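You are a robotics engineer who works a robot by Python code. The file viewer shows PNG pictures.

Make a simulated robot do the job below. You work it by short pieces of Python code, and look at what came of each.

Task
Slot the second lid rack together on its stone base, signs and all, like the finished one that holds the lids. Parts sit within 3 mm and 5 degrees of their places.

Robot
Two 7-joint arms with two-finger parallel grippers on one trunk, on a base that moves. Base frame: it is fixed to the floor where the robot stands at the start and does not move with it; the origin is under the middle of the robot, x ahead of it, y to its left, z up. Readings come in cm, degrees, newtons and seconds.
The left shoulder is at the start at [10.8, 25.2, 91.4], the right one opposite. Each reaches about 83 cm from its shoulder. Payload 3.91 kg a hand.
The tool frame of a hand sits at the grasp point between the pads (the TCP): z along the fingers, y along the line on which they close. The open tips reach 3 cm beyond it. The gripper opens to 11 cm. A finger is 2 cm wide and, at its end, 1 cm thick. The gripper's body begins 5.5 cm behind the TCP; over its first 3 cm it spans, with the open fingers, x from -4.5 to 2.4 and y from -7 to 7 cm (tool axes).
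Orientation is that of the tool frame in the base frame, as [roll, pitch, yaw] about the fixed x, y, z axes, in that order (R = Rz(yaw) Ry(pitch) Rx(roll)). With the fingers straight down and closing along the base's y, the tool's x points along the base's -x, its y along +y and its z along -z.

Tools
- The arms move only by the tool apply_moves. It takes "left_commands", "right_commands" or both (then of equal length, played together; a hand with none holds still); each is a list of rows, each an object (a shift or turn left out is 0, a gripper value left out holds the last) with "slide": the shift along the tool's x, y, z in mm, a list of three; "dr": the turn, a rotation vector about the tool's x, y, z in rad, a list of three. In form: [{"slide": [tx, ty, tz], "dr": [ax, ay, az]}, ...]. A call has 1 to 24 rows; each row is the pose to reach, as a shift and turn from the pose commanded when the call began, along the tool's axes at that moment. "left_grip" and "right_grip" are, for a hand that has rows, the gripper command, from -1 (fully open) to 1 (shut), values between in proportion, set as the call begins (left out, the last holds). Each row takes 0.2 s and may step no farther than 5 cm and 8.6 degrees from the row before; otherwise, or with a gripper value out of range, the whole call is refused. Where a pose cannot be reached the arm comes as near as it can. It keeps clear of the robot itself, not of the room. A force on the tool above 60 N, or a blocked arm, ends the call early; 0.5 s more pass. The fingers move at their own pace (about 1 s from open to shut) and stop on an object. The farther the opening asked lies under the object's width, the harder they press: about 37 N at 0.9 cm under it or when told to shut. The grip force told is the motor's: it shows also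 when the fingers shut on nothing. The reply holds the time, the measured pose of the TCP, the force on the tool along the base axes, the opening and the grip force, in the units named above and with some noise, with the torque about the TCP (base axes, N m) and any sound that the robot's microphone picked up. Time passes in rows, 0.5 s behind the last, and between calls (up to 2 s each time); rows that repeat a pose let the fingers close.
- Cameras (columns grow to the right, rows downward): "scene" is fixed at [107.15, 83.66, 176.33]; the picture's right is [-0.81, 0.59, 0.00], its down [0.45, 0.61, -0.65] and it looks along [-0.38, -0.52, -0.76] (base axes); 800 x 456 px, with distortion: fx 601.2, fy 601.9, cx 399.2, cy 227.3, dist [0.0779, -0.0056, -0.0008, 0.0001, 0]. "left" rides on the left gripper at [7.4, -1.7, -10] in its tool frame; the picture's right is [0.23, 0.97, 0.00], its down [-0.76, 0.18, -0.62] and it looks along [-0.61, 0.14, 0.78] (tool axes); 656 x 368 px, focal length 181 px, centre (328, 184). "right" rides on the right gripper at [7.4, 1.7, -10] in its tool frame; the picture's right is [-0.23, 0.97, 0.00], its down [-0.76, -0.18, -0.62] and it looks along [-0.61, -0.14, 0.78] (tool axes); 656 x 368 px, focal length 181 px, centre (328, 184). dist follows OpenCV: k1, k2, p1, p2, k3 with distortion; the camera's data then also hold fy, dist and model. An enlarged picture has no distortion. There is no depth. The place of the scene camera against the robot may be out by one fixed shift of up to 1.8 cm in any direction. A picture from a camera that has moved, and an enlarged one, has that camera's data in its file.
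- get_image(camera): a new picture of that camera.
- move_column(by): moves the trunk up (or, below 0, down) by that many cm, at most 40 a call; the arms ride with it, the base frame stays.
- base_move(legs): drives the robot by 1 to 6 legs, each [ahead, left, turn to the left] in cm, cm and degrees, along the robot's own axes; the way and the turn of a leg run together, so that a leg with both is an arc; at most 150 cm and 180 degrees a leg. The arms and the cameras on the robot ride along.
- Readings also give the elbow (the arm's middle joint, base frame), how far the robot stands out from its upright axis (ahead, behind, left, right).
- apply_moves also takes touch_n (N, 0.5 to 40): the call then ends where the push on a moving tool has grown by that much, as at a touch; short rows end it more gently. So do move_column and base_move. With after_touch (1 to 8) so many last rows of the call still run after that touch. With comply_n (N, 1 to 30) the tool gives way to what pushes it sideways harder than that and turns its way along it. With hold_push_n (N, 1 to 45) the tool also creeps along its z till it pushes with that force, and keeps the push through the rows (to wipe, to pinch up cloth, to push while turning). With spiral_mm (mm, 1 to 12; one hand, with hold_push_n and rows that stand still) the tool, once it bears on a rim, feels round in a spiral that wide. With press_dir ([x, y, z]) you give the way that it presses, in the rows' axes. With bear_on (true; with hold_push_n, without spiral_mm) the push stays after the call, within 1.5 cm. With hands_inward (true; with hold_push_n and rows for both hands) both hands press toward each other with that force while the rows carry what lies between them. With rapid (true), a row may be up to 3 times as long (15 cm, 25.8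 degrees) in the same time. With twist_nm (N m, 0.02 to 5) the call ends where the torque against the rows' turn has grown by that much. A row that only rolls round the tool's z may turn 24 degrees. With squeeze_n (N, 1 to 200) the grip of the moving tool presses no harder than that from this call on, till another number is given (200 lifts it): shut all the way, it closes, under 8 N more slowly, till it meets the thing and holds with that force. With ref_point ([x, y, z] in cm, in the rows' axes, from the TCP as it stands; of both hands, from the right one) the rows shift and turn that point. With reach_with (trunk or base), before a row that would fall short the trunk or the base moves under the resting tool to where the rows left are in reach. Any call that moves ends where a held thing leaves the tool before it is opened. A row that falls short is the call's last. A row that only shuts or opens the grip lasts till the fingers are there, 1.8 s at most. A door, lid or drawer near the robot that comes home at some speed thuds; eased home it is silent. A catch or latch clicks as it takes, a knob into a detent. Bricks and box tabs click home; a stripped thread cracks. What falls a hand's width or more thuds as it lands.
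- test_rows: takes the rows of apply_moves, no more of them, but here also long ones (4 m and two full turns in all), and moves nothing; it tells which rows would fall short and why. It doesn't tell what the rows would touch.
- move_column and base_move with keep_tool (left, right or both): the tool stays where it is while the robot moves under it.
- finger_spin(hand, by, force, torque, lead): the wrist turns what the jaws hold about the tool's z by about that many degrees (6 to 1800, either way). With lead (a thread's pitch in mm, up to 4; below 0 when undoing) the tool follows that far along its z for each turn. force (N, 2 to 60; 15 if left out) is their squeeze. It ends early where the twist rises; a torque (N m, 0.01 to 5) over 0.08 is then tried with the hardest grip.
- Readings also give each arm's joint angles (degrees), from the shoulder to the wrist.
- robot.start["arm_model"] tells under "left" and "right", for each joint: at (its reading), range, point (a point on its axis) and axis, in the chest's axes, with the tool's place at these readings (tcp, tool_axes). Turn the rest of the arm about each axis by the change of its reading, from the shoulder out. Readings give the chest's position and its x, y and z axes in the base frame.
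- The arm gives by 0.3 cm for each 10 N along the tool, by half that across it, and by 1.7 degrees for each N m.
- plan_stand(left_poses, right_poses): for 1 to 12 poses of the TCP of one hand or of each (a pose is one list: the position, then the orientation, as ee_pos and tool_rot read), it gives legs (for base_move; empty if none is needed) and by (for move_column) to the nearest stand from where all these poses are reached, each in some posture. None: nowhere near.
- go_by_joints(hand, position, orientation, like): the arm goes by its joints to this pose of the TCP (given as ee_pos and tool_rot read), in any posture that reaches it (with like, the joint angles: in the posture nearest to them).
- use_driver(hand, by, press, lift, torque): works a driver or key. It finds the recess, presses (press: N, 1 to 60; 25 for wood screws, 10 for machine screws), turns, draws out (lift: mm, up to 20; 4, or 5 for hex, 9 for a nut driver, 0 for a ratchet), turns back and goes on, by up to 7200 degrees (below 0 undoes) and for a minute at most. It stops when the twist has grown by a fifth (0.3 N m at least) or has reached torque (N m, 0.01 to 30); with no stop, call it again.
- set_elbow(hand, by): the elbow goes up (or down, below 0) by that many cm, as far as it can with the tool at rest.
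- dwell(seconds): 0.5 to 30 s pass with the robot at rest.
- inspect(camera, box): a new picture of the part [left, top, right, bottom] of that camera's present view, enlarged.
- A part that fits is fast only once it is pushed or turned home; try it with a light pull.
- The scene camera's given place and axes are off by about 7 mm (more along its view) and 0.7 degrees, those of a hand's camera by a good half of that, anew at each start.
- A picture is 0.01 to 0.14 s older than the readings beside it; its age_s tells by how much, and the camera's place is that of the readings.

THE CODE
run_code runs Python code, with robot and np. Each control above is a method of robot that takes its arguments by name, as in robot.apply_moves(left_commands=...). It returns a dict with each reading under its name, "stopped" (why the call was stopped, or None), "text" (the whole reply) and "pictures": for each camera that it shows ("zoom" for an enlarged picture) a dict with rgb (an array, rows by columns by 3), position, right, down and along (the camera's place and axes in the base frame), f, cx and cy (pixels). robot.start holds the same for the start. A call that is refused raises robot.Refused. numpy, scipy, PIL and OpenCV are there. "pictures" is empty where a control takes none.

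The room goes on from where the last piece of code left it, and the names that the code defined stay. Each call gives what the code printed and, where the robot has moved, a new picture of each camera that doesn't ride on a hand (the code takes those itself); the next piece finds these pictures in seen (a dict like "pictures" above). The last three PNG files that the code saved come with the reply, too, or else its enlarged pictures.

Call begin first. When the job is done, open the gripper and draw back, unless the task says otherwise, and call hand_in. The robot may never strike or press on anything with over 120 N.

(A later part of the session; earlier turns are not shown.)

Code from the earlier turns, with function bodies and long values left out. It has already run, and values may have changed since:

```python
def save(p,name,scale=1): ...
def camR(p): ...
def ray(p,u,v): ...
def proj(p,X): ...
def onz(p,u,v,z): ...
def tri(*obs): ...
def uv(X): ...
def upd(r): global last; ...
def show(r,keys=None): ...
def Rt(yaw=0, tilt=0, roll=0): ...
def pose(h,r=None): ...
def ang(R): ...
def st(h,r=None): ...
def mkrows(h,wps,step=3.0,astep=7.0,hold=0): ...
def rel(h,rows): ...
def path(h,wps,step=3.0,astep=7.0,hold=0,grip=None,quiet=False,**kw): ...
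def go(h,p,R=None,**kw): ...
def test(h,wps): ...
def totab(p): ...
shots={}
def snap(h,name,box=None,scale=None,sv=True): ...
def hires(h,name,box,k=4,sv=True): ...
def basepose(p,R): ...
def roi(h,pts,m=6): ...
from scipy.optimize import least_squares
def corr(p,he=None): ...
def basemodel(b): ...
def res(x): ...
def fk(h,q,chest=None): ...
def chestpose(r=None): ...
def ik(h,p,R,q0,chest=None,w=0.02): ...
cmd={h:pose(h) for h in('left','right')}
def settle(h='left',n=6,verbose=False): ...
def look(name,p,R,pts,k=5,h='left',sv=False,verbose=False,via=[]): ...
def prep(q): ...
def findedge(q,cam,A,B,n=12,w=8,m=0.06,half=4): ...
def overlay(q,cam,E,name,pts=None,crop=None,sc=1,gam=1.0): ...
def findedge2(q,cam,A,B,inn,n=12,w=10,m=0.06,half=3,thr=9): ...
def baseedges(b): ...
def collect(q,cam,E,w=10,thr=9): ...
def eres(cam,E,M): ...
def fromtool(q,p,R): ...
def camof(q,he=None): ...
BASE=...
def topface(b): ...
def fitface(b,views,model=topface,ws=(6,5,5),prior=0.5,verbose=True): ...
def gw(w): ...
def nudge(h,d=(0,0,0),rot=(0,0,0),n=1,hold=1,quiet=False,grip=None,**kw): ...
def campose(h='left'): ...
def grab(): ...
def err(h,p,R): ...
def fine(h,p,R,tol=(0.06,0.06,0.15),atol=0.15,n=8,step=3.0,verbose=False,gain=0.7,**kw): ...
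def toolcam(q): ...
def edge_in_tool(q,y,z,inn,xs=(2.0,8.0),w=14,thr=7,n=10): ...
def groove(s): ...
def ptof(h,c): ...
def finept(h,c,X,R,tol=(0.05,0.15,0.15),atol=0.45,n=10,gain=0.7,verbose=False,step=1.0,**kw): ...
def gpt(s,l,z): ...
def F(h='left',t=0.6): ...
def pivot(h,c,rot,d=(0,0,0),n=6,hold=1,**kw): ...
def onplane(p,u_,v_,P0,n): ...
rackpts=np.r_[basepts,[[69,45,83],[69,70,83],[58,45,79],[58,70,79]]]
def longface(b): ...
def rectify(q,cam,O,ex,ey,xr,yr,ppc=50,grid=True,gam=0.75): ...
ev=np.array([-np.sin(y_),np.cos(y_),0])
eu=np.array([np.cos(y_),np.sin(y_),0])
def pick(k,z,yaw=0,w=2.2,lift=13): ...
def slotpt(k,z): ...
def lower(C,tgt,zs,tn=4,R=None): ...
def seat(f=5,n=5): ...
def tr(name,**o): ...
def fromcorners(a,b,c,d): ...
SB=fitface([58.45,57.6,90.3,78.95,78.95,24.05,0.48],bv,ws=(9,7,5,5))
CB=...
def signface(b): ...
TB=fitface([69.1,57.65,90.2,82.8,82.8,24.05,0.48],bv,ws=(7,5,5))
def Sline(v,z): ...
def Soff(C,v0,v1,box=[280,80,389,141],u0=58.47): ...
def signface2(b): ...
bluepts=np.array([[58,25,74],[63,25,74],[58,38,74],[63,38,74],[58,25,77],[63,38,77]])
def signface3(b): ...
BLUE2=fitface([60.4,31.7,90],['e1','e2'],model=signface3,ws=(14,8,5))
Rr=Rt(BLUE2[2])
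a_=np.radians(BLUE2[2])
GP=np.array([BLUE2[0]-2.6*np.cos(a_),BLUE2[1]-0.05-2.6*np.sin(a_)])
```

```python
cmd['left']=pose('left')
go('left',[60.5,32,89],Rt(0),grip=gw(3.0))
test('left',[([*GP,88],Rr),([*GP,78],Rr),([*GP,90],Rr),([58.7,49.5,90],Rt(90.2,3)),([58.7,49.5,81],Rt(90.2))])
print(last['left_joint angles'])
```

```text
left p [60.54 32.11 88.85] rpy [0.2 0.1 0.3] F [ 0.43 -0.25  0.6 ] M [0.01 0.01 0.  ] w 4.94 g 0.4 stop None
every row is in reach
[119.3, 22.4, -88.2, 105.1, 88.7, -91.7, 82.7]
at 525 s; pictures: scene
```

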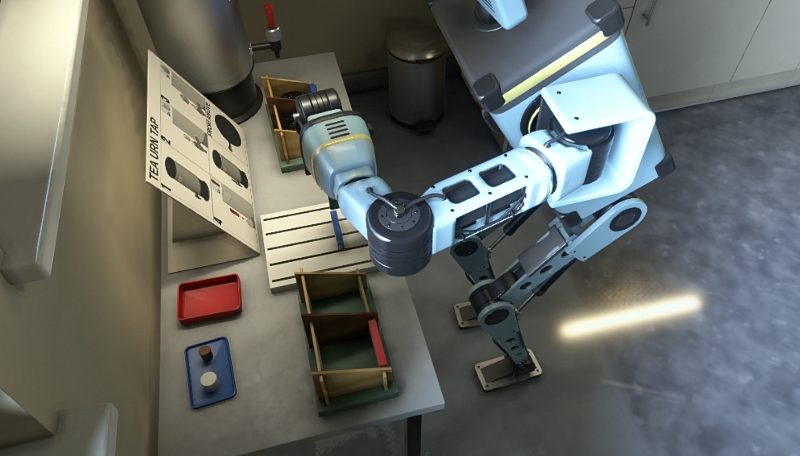

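```python
go('left',[*GP,88],Rr,step=2,hold=3)
print(last['left_joint angles'],uv(np.array(last['left_elbow'])))
fine('left',[*GP,82],Rr,tol=(0.12,0.15,0.3),atol=0.5,step=1.2,touch_n=5)
print(last['left_joint angles'],uv(np.array(last['left_elbow'])))
q=hires('left','g1',[270,40,410,200],5)
overlay(q,camof(q),signface3(BLUE2),'g1.png')
```

```text
left p [60.67 29.02 88.03] rpy [ 0.2  0.  89.8] F [0.22 0.52 0.3 ] M [0.03 0.01 0.  ] w 3.05 g 0.0 stop None
[110.0, 16.6, -78.9, 101.3, 81.2, -99.8, 172.4] [ 53.79  58.92 102.09]
left p [60.5  29.11 81.9 ] rpy [-0.2 -0.1 89.7] F [ 0.43 -0.25 -0.5 ] M [ 0.   -0.01 -0.01] w 3.05 g 0.1 stop None
[104.3, 17.0, -82.6, 100.6, 74.4, -95.1, 171.2] [53.23 58.81 99.12]
at 531 s; pictures: scene, g1.png
```

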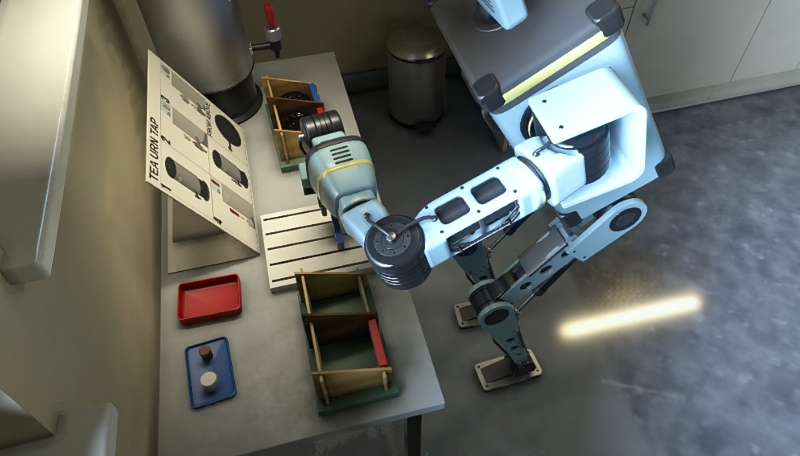

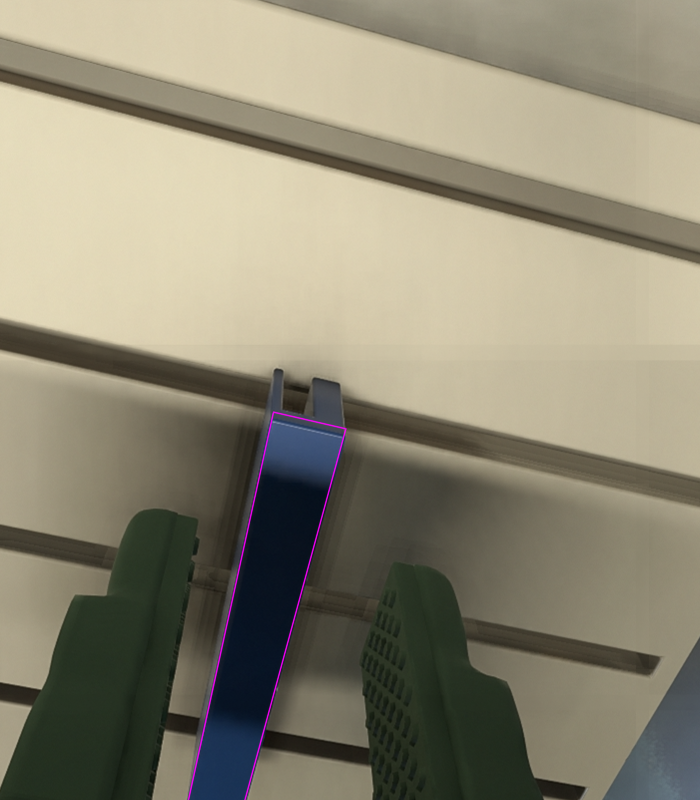

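```python
cmd['left']=pose('left')
r=go('left',[*GP,78.1],Rr,step=0.7,touch_n=4)
if not r['stopped']:
    fine('left',[*GP,78.1],Rr,tol=(0.1,0.2,0.15),atol=0.5)
    nudge('left',hold=8,grip=1.0,squeeze_n=20)
    G=pose('left')
    q=hires('left','g2',[270,80,400,200],6)
    nudge('left',(0,0,1.0),n=3,hold=0)
    nudge('left',(0,0,4),n=4,hold=1)
    q=hires('left','g3',[270,80,400,200],6)
print(last['left_joint angles'],uv(np.array(last['left_elbow'])))
```

```text
left p [60.51 29.04 78.06] rpy [ 0.4 -0.2 89.7] F [-1.1  0.3 -0.2] M [ 0.03 -0.03 -0.03] w 3.05 g 0.0 stop None
left p [60.51 29.04 78.06] rpy [ 0.4 -0.2 89.7] F [-1.1  0.3 -0.2] M [ 0.03 -0.03 -0.03] w 3.05 g 0.0 stop None
left p [60.5  29.04 78.04] rpy [ 0.4 -0.2 89.7] F [ 0.2  0.3 -0.4] M [-0.01 -0.02 -0.03] w 1.28 g 18.6 stop None
left p [60.74 29.02 79.  ] rpy [ 0.4 -0.2 89.7] F [-1.29  0.76  0.3 ] M [-0.03 -0.01  0.03] w 1.28 g 18.7 stop None
left p [60.69 28.92 83.31] rpy [ 0.4 -0.1 89.7] F [-0.47  0.35 -0.7 ] M [-0.    0.01  0.02] w 1.28 g 19.0 stop None
[104.9, 16.6, -81.4, 100.1, 75.7, -96.6, 170.9] [53.37 58.77 99.53]
at 539 s; pictures: scene, g2.png, g3.png
```

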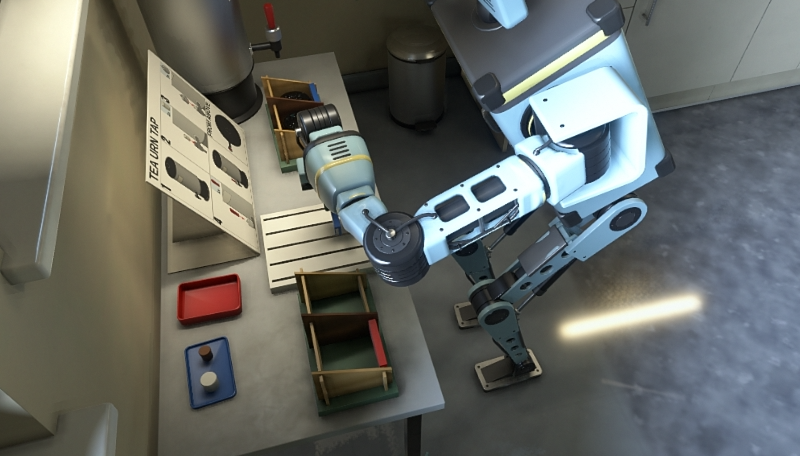

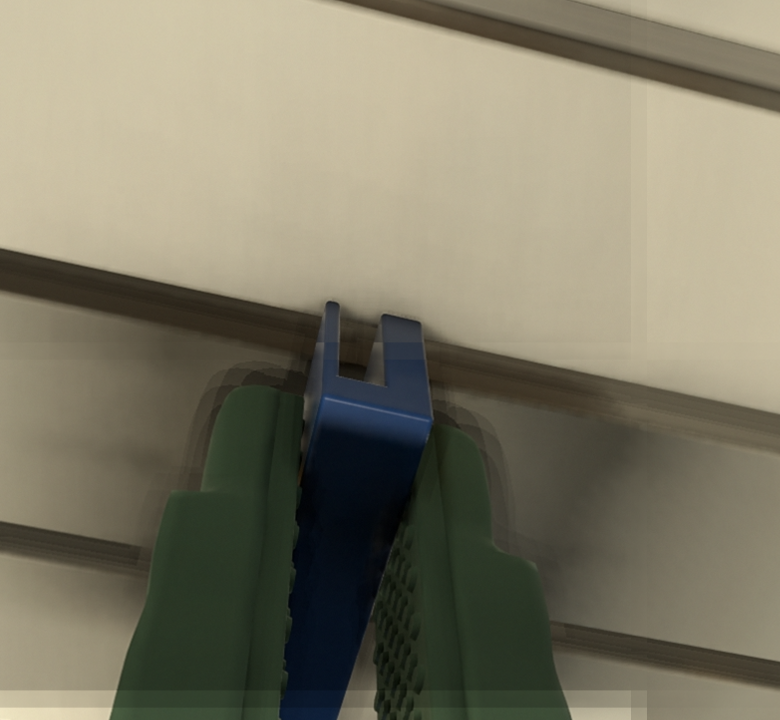

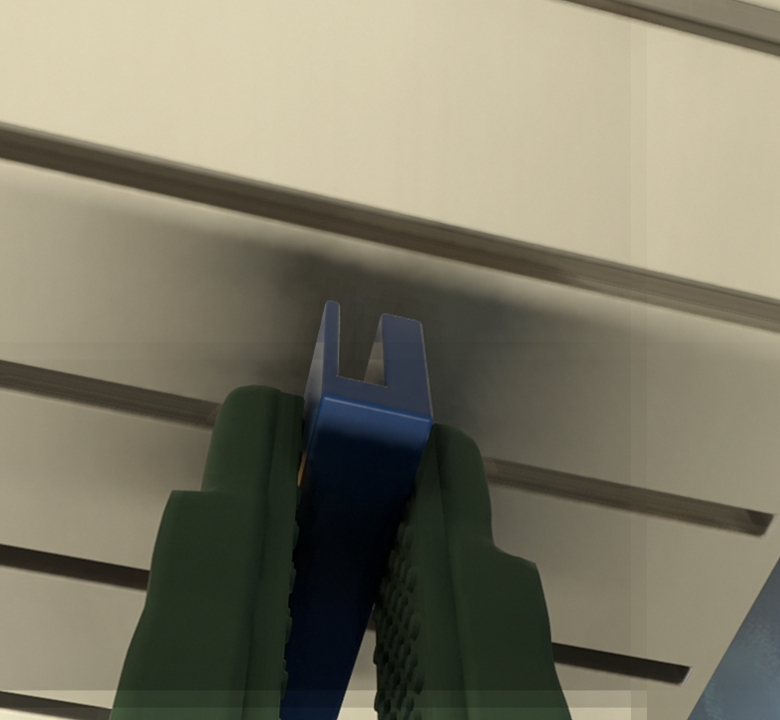

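```python
c=toolcam(shots['g3'])
print([onz(c,*p,1.55) for p in((324,396),(432,420))]);bb=[onz(c,*p,4.14) for p in((327,300),(338,302),(382,313),(421,321))];print(bb)
C=(bb[1]+bb[2])/2;print(C)
Rs=Rt(90.45,3)
cmd['left']=pose('left')
tgt=Sline(47.70,79.55);P_=tgt-Rs@C
path('left',[([60.6,31,89],Rr),([P_[0],P_[1],89],Rs),(P_+[0,0,2.5],Rs)],step=2)
print(last['left_joint angles'],uv(np.array(last['left_elbow'])))
finept('left',C,tgt,Rs,tol=(0.07,0.1,0.15),atol=0.4)
q=hires('left','p1',[280,60,400,170],6)
z=snap('scene','sz',box=[330,255,400,325])
```

```text
[array([ 1.86, -0.62,  1.55]), array([1.85, 0.68, 1.55])]
[array([ 1.99, -0.66,  4.14]), array([ 2.  , -0.51,  4.14]), array([1.98, 0.1 , 4.14]), array([1.99, 0.65, 4.14])]
[ 1.99 -0.2   4.14]
left p [58.45 49.83 86.1 ] rpy [-0.1 -3.  90.5] F [ 0.11  0.26 -0.3 ] M [-0.02 -0.01 -0.03] w 1.28 g 18.0 stop None
[104.5, 50.6, -76.2, 120.6, 80.2, -98.8, 158.2] [ 44.01  75.8  102.19]
pt [58.6  47.68 79.62] err [-0.02  0.02 -0.07] | left p [58.37 49.45 83.86] rpy [-0.2 -3.  90.5] F [ 0.31  0.56 -0.3 ] M [ 0.02  0.03 -0.01] w 1.28 g 18.9 stop None
at 544 s; pictures: scene, p1.png, sz.png
```

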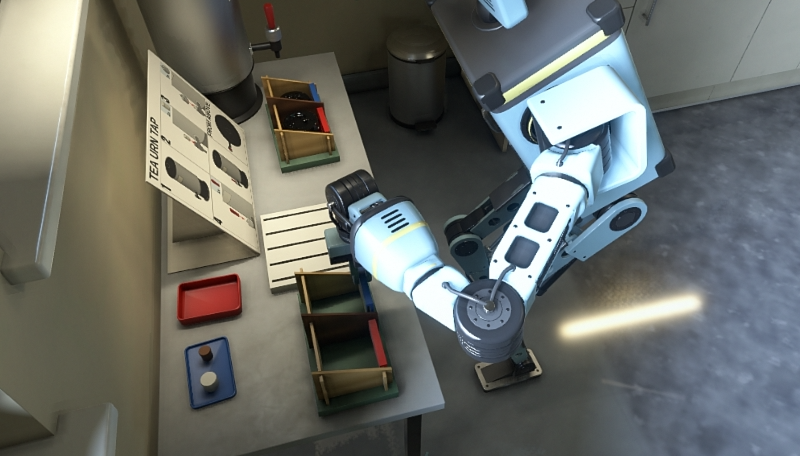

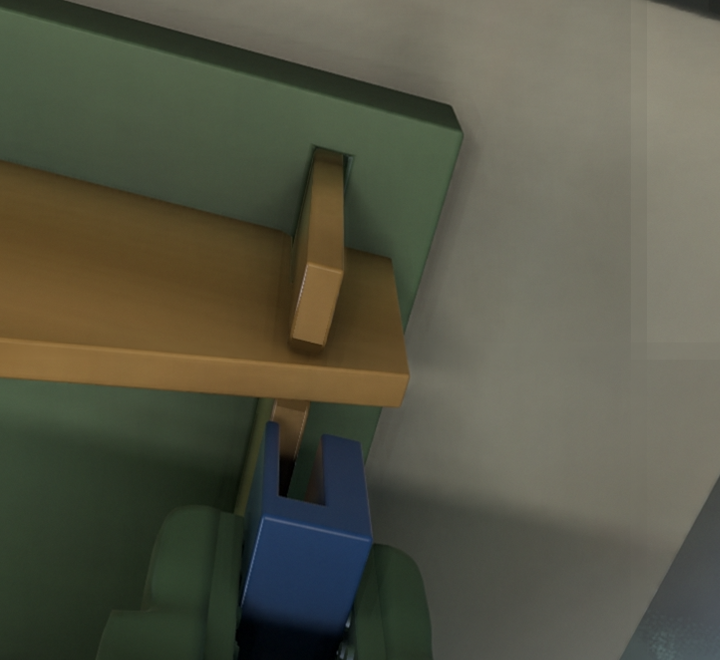

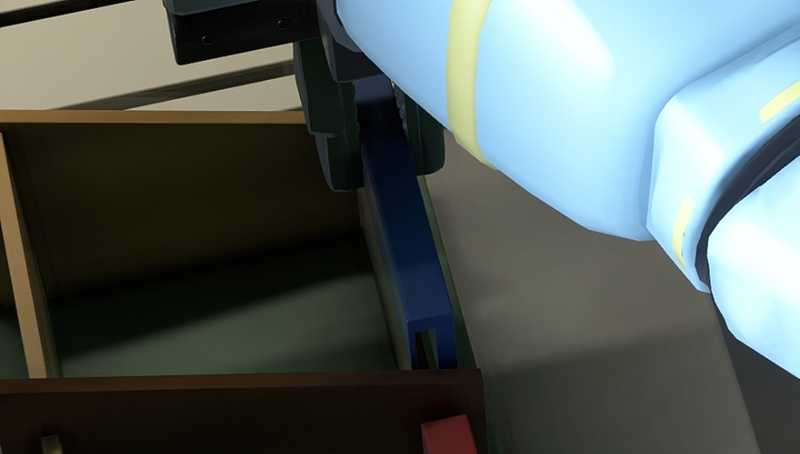

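```python
c=camof(shots['p1'])
print('S',[onz(c,*p,79.0) for p in((307,263),(343,270),(291,338),(325,345))],'E2',[onz(c,*p,78.85) for p in((409,374),(401,406))],'base',onz(c,463,134,73.8),basemodel(BASE)['FR'])
def Soff2(): return Soff(C,45.85,46.6,u0=58.62)
o,w=Soff2()
for i in range(8):
    if abs(o)<0.035 and 0.38<w<0.58: break
    if not np.isfinite(o): break
    X=ptof('left',C)
    nudge('left',(-0.8*o,np.clip(0.5*(47.72-X[1]),-.05,.05),np.clip(0.5*(79.4-X[2]),-.1,.1)),quiet=True)
    o,w=Soff2()
st('left');save(shots['so'],'o.png',1.5)
```

```text
S [array([58.98, 45.78, 79.  ]), array([58.51, 45.76, 79.  ]), array([58.96, 46.76, 79.  ]), array([58.49, 46.75, 79.  ])] E2 [array([57.26, 46.92, 78.85]), array([57.23, 47.38, 78.85])] base [56.65 44.82 73.8 ] [56.59 44.68 73.79]
S edges [58.49 58.95] slot [58.6  47.68 79.62] off -0.119
S edges [58.49 58.96] slot [58.61 47.6  79.32] off -0.120
S edges [58.47 58.93] slot [58.68 47.7  79.43] off -0.019
left p [58.45 49.47 83.67] rpy [-0.2 -3.  90.5] F [-0.16 -0.39  0.  ] M [ 0.   -0.01 -0.01] w 1.28 g 18.2 stop None
at 545 s; pictures: scene, o.png
```

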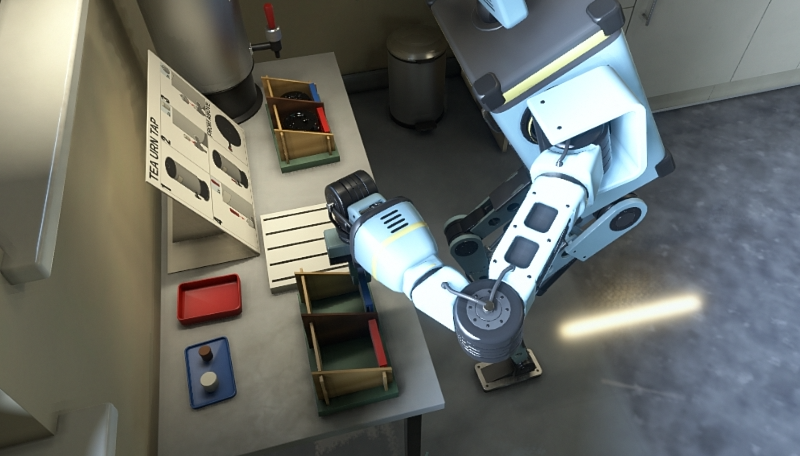

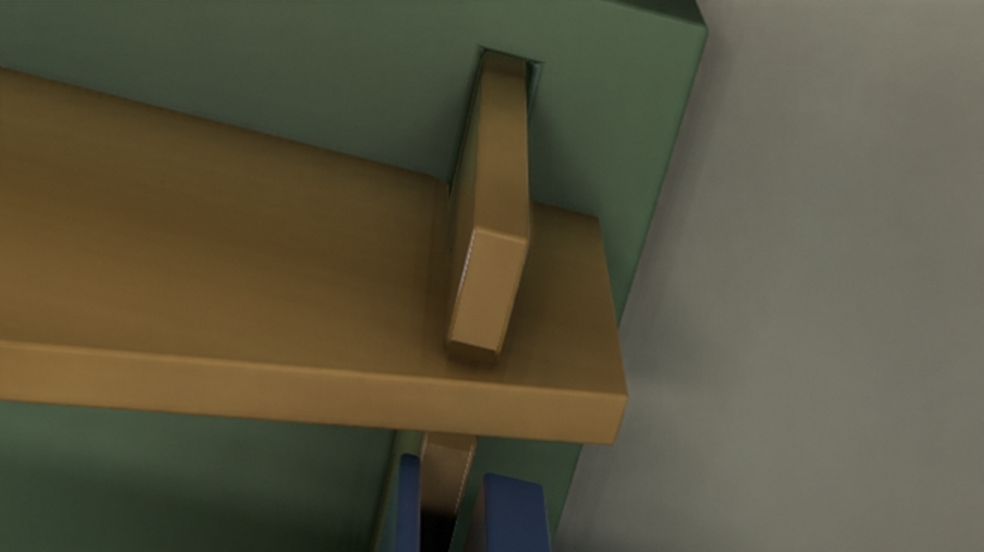

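```python
r=nudge('left',(0,0,-1.15),n=10,hold=2,touch_n=2.5)
print(ptof('left',C))
o,w=Soff(C,45.85,46.6,u0=58.7,box=[280,90,389,151]);save(shots['so'],'o.png',1.5)
```

```text
left p [58.47 49.22 82.48] rpy [-0.1 -3.  90.6] F [-0.8  0.1 -0.2] M [-0.    0.03  0.01] w 1.28 g 18.7 stop None
[58.7  47.45 78.24]
S edges [58.47 58.92] slot [58.7  47.45 78.24] off -0.002
at 548 s; pictures: scene, o.png
```

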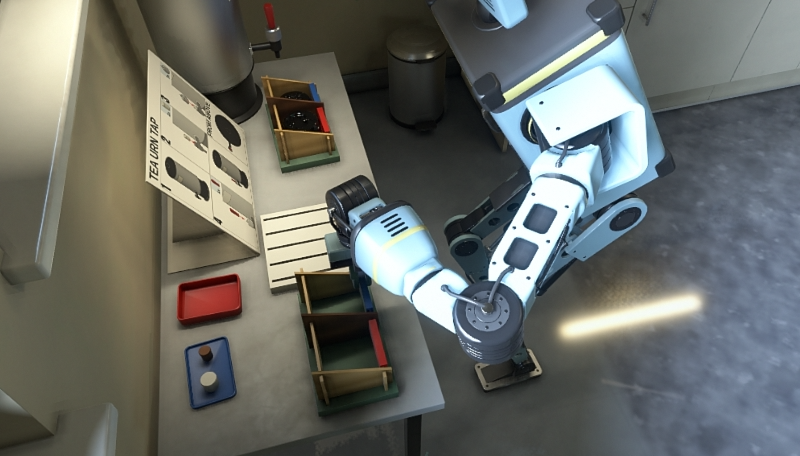

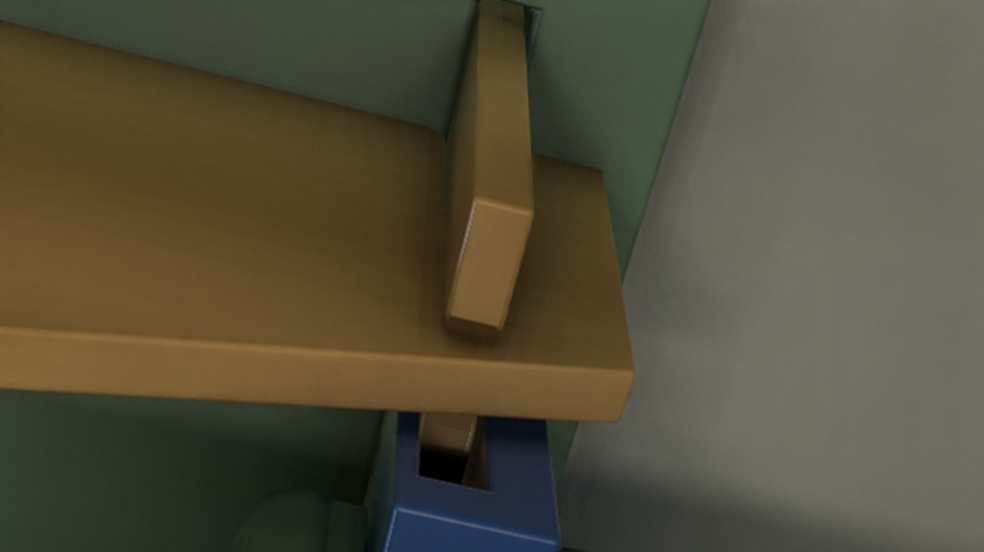

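```python
pivot('left',C,(-3.0,0,0),d=(-0.02,0.22,0),n=8,touch_n=4)
X=ptof('left',C)
r=nudge('left',(0,np.clip(47.68-X[1],-.15,.15),77.3-X[2]),n=8,hold=2,touch_n=4)
def gap():
    q=hires('left','p1',[280,70,400,180],6);return camof(q)
print(ptof('left',C));c=gap()
```

```text
[58.73 47.87 78.15] | left p [58.49 49.86 82.29] rpy [-0.4  0.  90.2] F [-0.18 -0.08  0.2 ] M [0.03 0.04 0.04] w 1.28 g 18.3 stop None
left p [58.39 49.66 81.56] rpy [-0.2  0.  90.3] F [ 0.  0. -1.] M [0.01 0.   0.03] w 1.28 g 18.2 stop None
[58.62 47.67 77.42]
at 552 s; pictures: scene, p1.png
```

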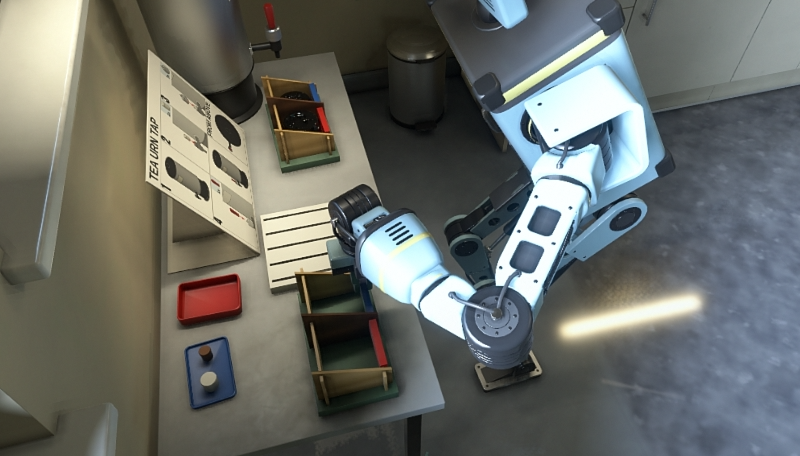

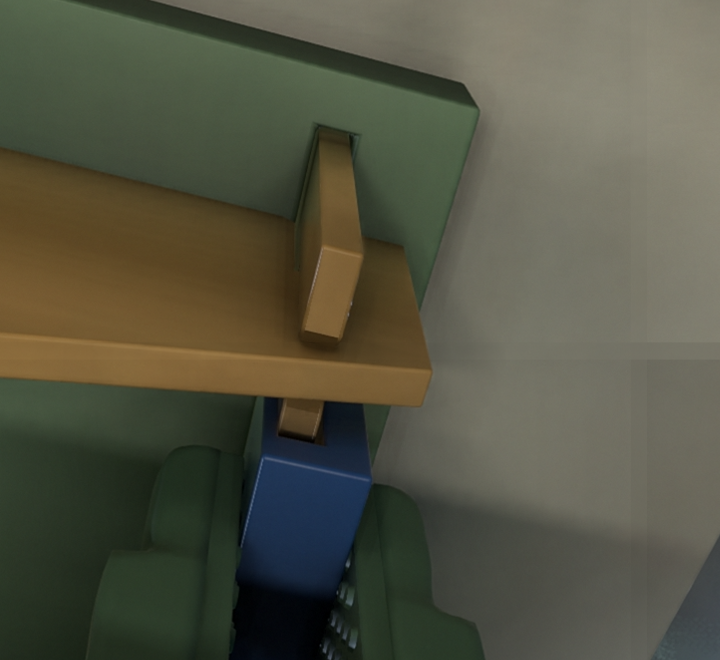

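```python
zt=pose('left')[0][2]-1.55
print('sign',[onz(c,*p,zt) for p in((264,457),(371,480))],'E2',[onz(c,*p,78.85) for p in((431,369),(423,406))],'base',onz(c,479,110,73.8))
r=nudge('left',(0,0,-0.7),n=7,hold=2,touch_n=4)
print(ptof('left',C))
seat(4,3);print(ptof('left',C))
c=gap()
```

```text
sign [array([59.03, 47.81, 80.01]), array([57.73, 47.81, 80.01])] E2 [array([57.21, 46.77, 78.85]), array([57.16, 47.25, 78.85])] base [56.62 44.67 73.8 ]
left p [58.43 49.61 81.09] rpy [-0.4 -0.1 90.4] F [-0.11 -0.26  0.3 ] M [ 0.08 -0.01 -0.01] w 1.28 g 18.5 stop stopped in row 8 (left hand): the force on the tool changed by as much as was asked; the commanded pose now lies on the row's line, as far along as the tool got
[58.68 47.63 76.95]
left p [58.47 49.61 81.09] rpy [-0.4 -0.2 90.5] F [-0.64 -0.81  1.9 ] M [0.1  0.03 0.07] w 1.28 g 18.6 stop None
left p [58.47 49.61 81.08] rpy [-0.4 -0.2 90.5] F [-0.76  0.01  3.9 ] M [ 0.08 -0.    0.1 ] w 1.28 g 18.8 stop None
left p [58.53 49.67 81.04] rpy [-0.5 -0.3 90.6] F [-0.88  0.28  9.4 ] M [0.11 0.04 0.12] w 1.28 g 18.2 stop None
[58.79 47.7  76.89]
at 557 s; pictures: scene, p1.png
```

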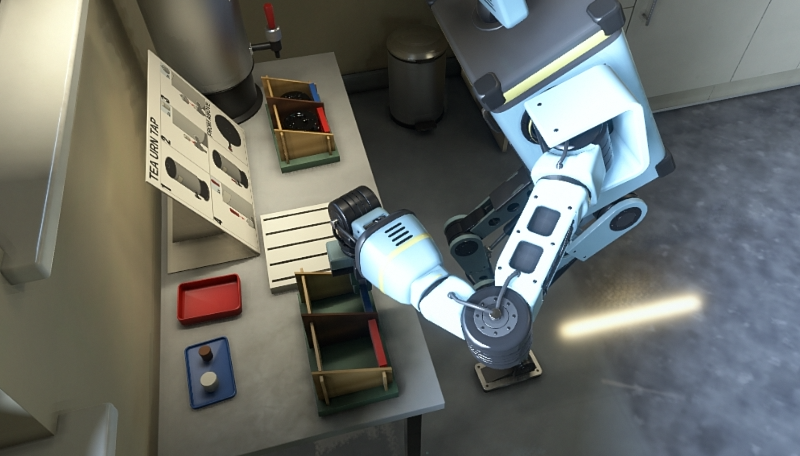

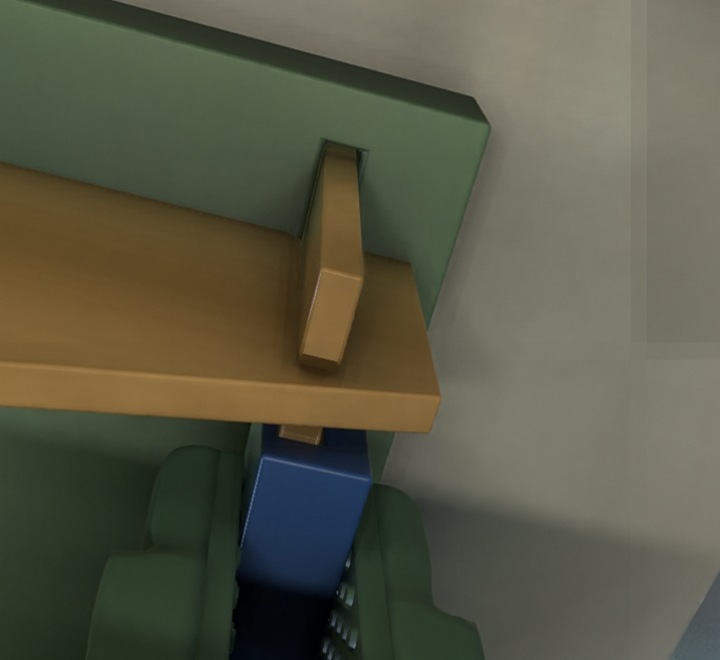

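```python
zt=pose('left')[0][2]-1.55
print(zt,'sign',[onz(c,*p,zt) for p in((264,457),(371,480))],'E2',[onz(c,*p,78.85) for p in((441,396),(431,432))],'base',onz(c,490,126,73.8),'S end',onz(c,322,269,79.0),onz(c,363,278,79.0))
```

```text
79.49000000000001 sign [array([59.18, 47.83, 79.49]), array([57.89, 47.82, 79.49])] E2 [array([57.27, 46.88, 78.85]), array([57.25, 47.34, 78.85])] base [56.71 44.78 73.8 ] S end [59.02 45.74 79.  ] [58.56 45.73 79.  ]
at 557 s; pictures: none, as the robot has not moved
```

```python
nudge('left',(-0.08,0,0.45),n=3,hold=2)
print(ptof('left',C))
for i in range(5):
    X=ptof('left',C)
    if abs(X[1]-47.53)<0.05: break
    nudge('left',(0,0.8*(47.53-X[1]),0),hold=2);print(ptof('left',C))
r=nudge('left',(0,0,-0.5),n=5,hold=2,touch_n=3);print(ptof('left',C))
c=gap()
```

```text
left p [58.43 49.65 81.06] rpy [-0.4  0.  90.2] F [0.24 0.21 0.4 ] M [ 0.01 -0.02  0.04] w 1.28 g 18.2 stop None
[58.67 47.66 76.92]
left p [58.42 49.66 81.06] rpy [-0.4  0.  90.2] F [-0.34 -1.01  0.5 ] M [ 0.01  0.02 -0.01] w 1.28 g 18.3 stop None
[58.66 47.67 76.92]
left p [58.48 49.45 81.  ] rpy [-0.4  0.1 90.2] F [0.82 0.12 0.1 ] M [-0.03 -0.   -0.02] w 1.28 g 18.0 stop None
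[58.72 47.45 76.87]
left p [58.46 49.46 81.  ] rpy [-0.4  0.  90.2] F [0.21 1.06 0.1 ] M [0.02 0.03 0.  ] w 1.28 g 18.5 stop None
[58.7  47.47 76.86]
left p [58.4  49.44 81.18] rpy [-0.4  0.1 90.2] F [-0.44  0.79 -0.2 ] M [0.01 0.01 0.  ] w 1.28 g 18.0 stop None
[58.64 47.44 77.05]
left p [58.47 49.44 81.23] rpy [-0.4  0.1 90.2] F [-0.02  0.32 -0.9 ] M [-0.02  0.01 -0.01] w 1.28 g 18.3 stop None
[58.71 47.44 77.1 ]
left p [58.3  49.54 81.11] rpy [-0.4  0.  90.2] F [ 0.52 -0.22  0.4 ] M [0.06 0.03 0.  ] w 1.28 g 18.3 stop stopped in row 4 (left hand): the force on the tool changed by as much as was asked; the commanded pose now lies on the row's line, as far along as the tool got
[58.54 47.55 76.97]
at 562 s; pictures: scene, p1.png
```

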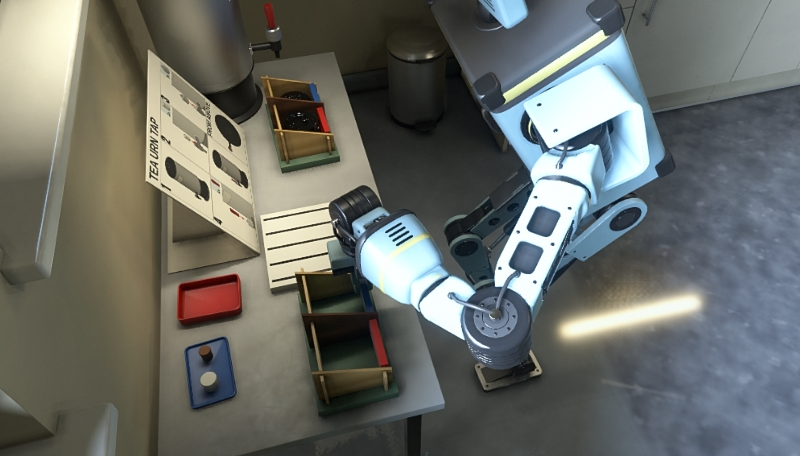

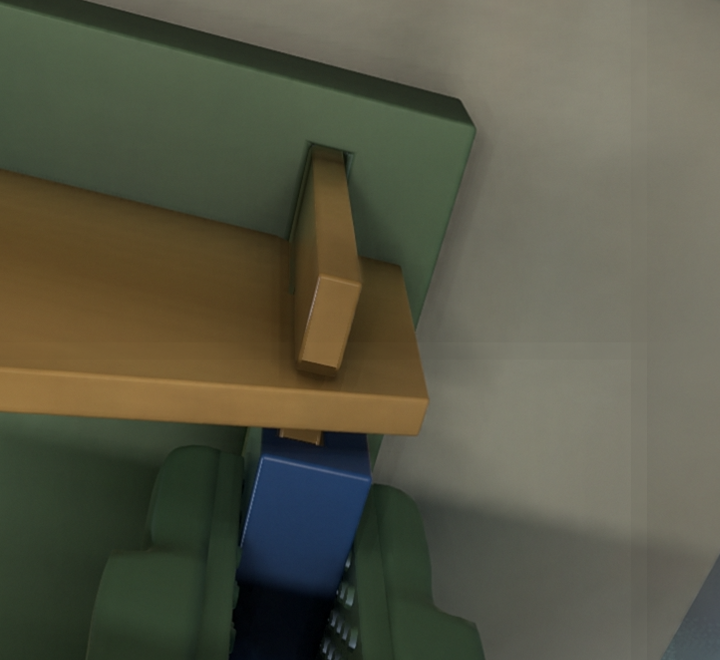

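```python
zt=pose('left')[0][2]-1.55
print(zt,'sign',[onz(c,*p,zt) for p in((264,457),(371,480))],'E2',[onz(c,*p,78.85) for p in((428,399),(419,435))],'base',onz(c,476,129,73.8))
nudge('left',hold=6,grip=gw(2.8))
nudge('left',(0,0,3),n=4,hold=0)
nudge('left',(0,0,12),n=6)
nudge('left',(0,0,1),hold=4,grip=-1.0,squeeze_n=200)
look('f1',[60,52,96],Rt(70),rackpts,5)
look('f2',[63,58,96],Rt(0),rackpts,5)
look('f3',[54,58,93],Rt(0,5),rackpts,5)
look('f4',[61,65,96],Rt(-90),rackpts,5)
look('f5',[68,58,97],Rt(-179),rackpts,5)
fv=['f1','f2','f3','f4','f5']
for n in('f2','f3','f4'): save(shots[n],n+'.png')
```

```text
79.56 sign [array([58.94, 47.69, 79.56]), array([57.65, 47.69, 79.56])] E2 [array([57.14, 46.85, 78.85]), array([57.11, 47.32, 78.85])] base [56.6  44.73 73.8 ]
left p [58.3  49.54 81.11] rpy [-0.4  0.  90.2] F [-0.1  0.5  0. ] M [-0.    0.01  0.01] w 2.79 g 0.1 stop None
left p [58.31 49.47 84.13] rpy [-0.4  0.  90.2] F [-0.42 -0.28  0.3 ] M [ 0.01 -0.02 -0.01] w 2.79 g 0.0 stop None
left p [58.4  49.46 95.94] rpy [-0.4  0.  90.2] F [ 0.53 -0.75  0.3 ] M [-0.02 -0.01  0.  ] w 2.79 g 0.1 stop None
left p [58.26 49.46 97.02] rpy [-0.4  0.  90.2] F [-0.42  0.48 -0.3 ] M [-0.02  0.01  0.  ] w 11.03 g 0.1 stop None
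f1 [59.94 52.24 96.17] [ 0.2 -0.1 70.3] camoff [ 7.39 -1.72 -9.9 ]
f2 [63.08 58.16 96.13] [0.4 0.  0. ] camoff [  7.5   -1.77 -10.08]
f3 [53.83 57.94 93.1 ] [ 0.1 -4.8  0. ] camoff [  7.33  -1.83 -10.  ]
f4 [61.03 65.13 96.21] [ -0.1   0.  -89.7] camoff [  7.4   -1.86 -10.06]
f5 [67.77 58.06 97.11] [   0.     0.2 -178.8] camoff [  7.38  -1.76 -10.  ]
at 587 s; pictures: scene, f2.png, f3.png, f4.png
```

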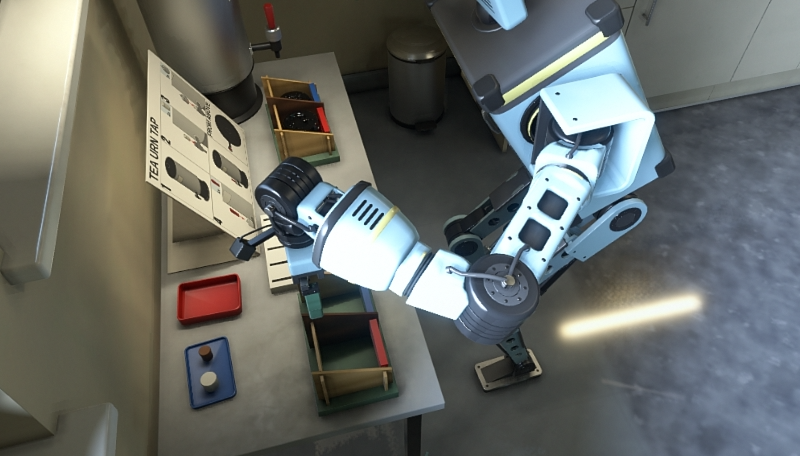

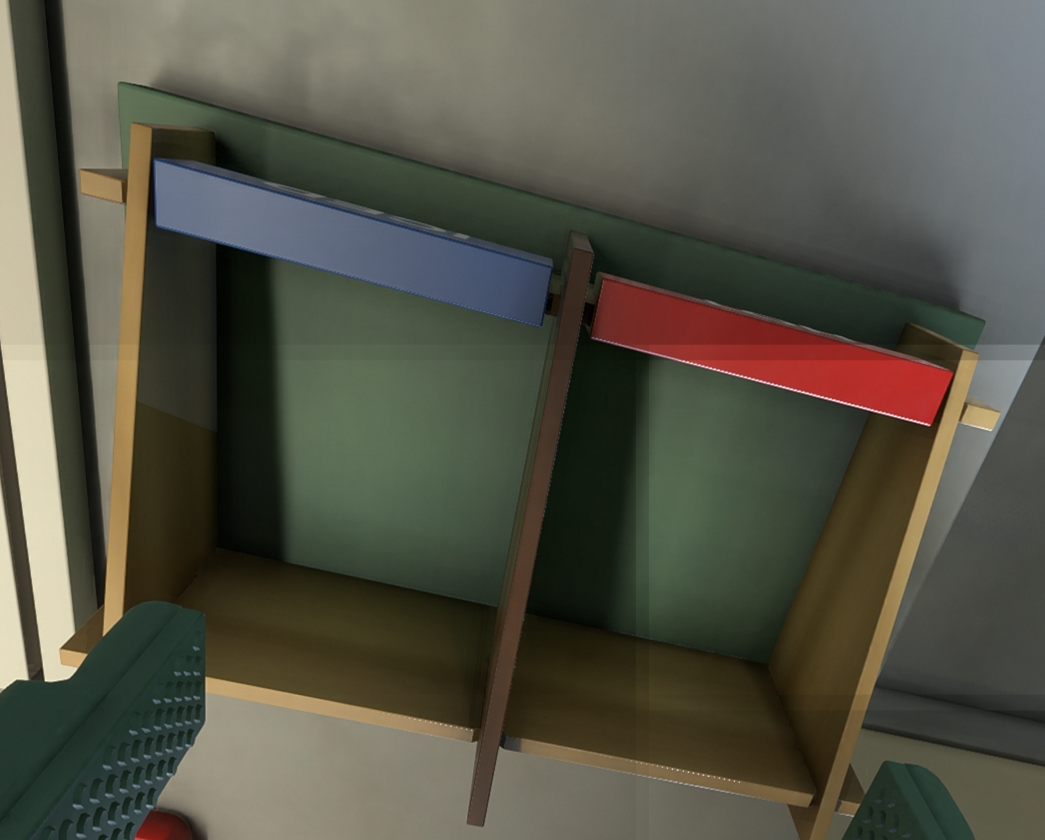

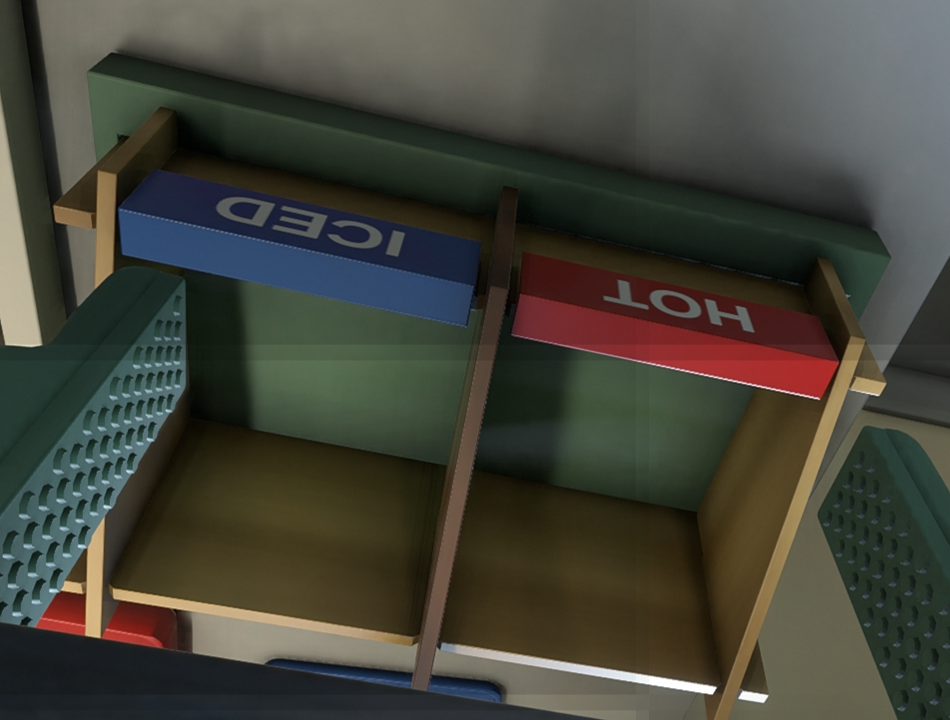

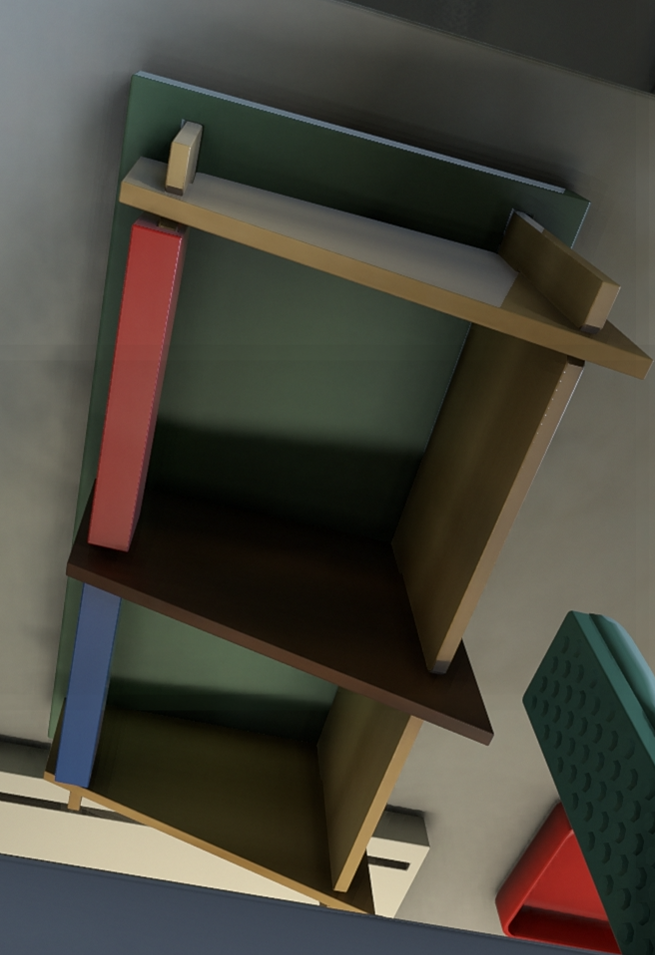

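```python
# re-anchor each view on the base's outline, then fit the parts
E4=baseedges(BASE)[:4]
for n in fv:
    q=shots[n];M=collect(q,camof(q),E4,8)
    s=least_squares(lambda x:np.r_[eres(camof(q),baseedges(BASE+np.r_[x[0],x[1],0,x[2],0,0,0,0,0])[:4],M),x/0.2],np.zeros(3),loss='cauchy')
    print(n,len(M),'base shift',s.x)
def inbase(b): 
    d=np.array([b[0]-BASE[0],b[1]-BASE[1],0]);return np.array([d@eu,d@ev,b[3]-BASE[2],b[4]-BASE[2]])
parts=dict(T=TB,S=SB,right=CB[-1],mid=CB[0],left=CB[1],HOT=[58.3,62.85,90.3,79.6,79.6,9.45,1.28],ICED=[58.35,52.35,90.3,79.6,79.6,9.45,1.28])
out={}
for k,b in parts.items():
    print(k,end=' ');out[k]=fitface(b,fv,ws=(8,6,5),prior=0.3);print('    rel base',inbase(out[k]),'yaw',round(out[k][2]-BASE[3],2))
overlay(shots['f2'],camof(shots['f2']),sum([topface(b) for b in out.values()],[])+E4,'o.png')
```

```text
f1 21 base shift [-0.03  0.08  0.04]
f2 17 base shift [ 0.   -0.05  0.05]
f3 24 base shift [ 0.05  0.04 -0.08]
f4 21 base shift [ 0.05  0.05 -0.1 ]
f5 23 base shift [-0.04  0.01 -0.67]
T [69.04 57.67 90.25 82.91 82.89 23.9   0.47] [35, 36, 33, 31, 38] 0.91
    rel base [5.28 0.06 9.12 9.1 ] yaw 89.93
S [58.68 57.69 90.36 78.82 79.09 23.95  0.46] [15, 25, 11, 21, 21] 0.95
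    rel base [-5.08  0.14  5.04  5.31] yaw 90.04
right [63.81 47.13  0.11 78.8  83.82 13.41  0.48] [35, 30, 20, 34, 34] 0.94
    rel base [ -0.   -10.45   5.01  10.03] yaw -0.2
mid [63.74 57.66 -0.05 80.46 85.4  13.38  0.49] [38, 38, 19, 38, 37] 0.88
    rel base [-0.01  0.08  6.67 11.61] yaw -0.37
left [63.79 68.21 -0.39 78.95 83.7  13.22  0.49] [33, 35, 35, 36, 31] 0.98
    rel base [ 0.09 10.63  5.16  9.91] yaw -0.7
HOT [58.17 62.93 90.03 79.49 79.67  9.45  1.24] [38, 35, 34, 38, 38] 1.05
    rel base [-5.55  5.37  5.7   5.88] yaw 89.71
ICED [58.25 52.32 90.01 79.61 79.53  9.42  1.29] [38, 38, 35, 38, 35] 1.02
    rel base [-5.53 -5.23  5.82  5.74] yaw 89.69
at 587 s; pictures: o.png
```

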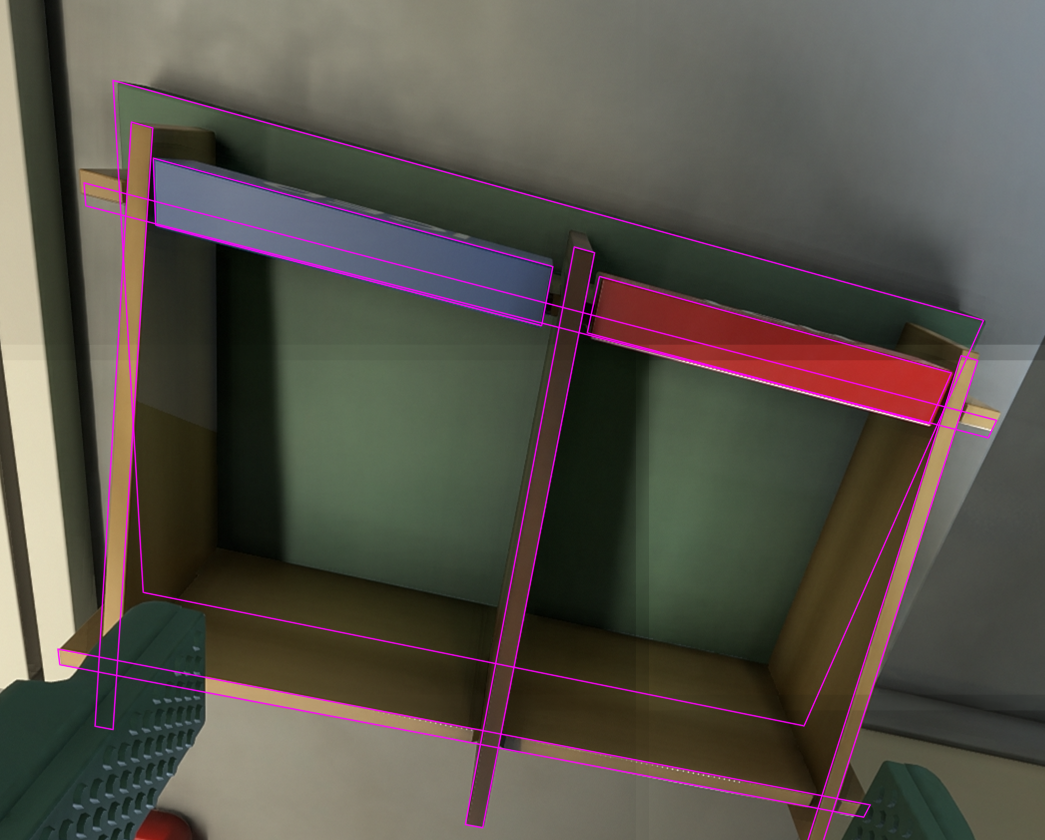

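```python
cmd['left']=pose('left')
path('left',[([60,62,103],Rt(-90)),([48,72,106],Rt(-20))],grip=-1.0,hold=2)
upd(robot.dwell(seconds=2));st('left');st('right')
q=hires('scene','final',[160,60,450,430],3)
```

```text
OFF by 1.0969998732215078 9.0, 72.8, -95.8, 125.0, -53.7, 113.3, -120.4]
right_elbow: [16.94, -38.78, 117.35]
left joints allow a turn about the tool's z of: [180.0, -160.0]
trunk travel left (down, up): [-34.6, 16.8]
robot x, y, heading: [23.65, 18.69, -22.4]
stands out: [40.1, 30.7, 64.9, 63.0]
chest position: [28.89, 16.89, 109.17]
chest axes: [[0.7924, -0.325, -0.5162], [0.3795, 0.9252, 0.0], [0.4776, -0.1959, 0.8565]]
left p [ 48.95  71.49 105.78] rpy [  0.2   0.  -23.8] F [0.08 1.12 0.4 ] M [-0.02 -0.01  0.01] w 11.03 g 0.1 stop None
left p [ 48.97  71.51 105.79] rpy [  0.2   0.  -23.8] F [-0.15  0.37  0.2 ] M [-0.01 -0.04 -0.05] w 11.03 g 0.0 stop None
right p [ 46.89  -6.76 112.17] rpy [-0.1 -0.1 -0.1] F [0.09 0.04 0.7 ] M [0.01 0.03 0.01] w 11.01 g 0.0 stop None
at 594 s; pictures: scene, final.png
```

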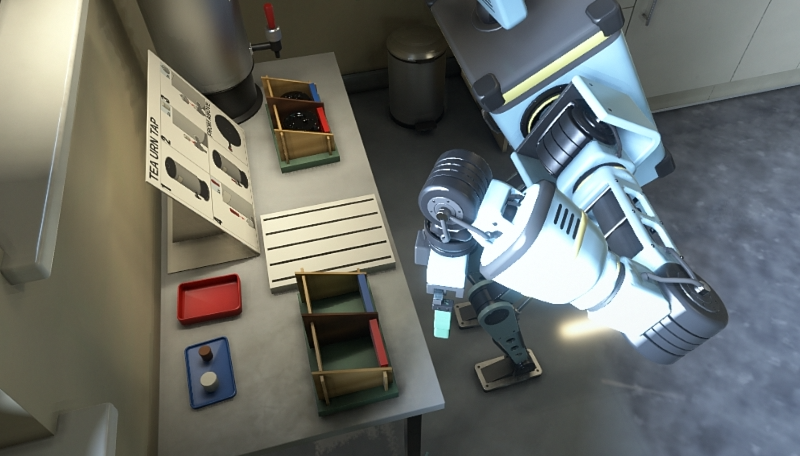

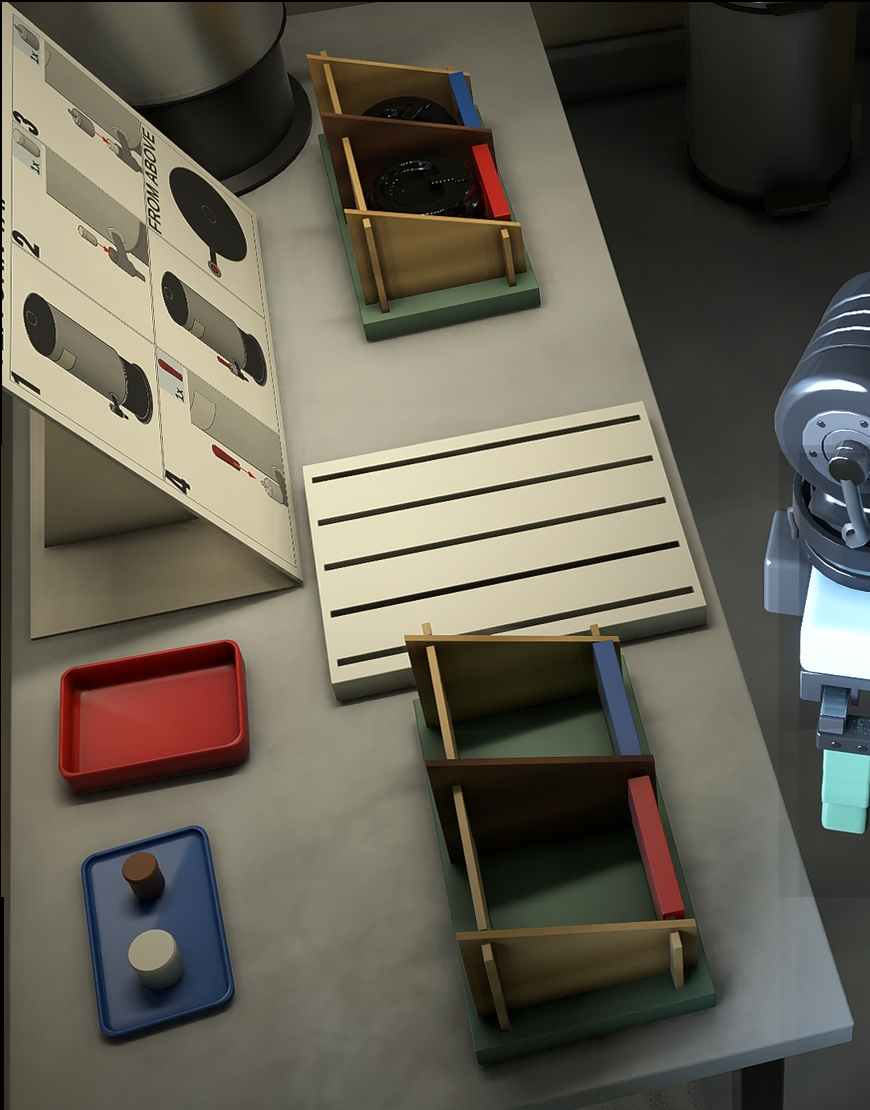

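Request:
hand_in()

```text
Handed in.
```

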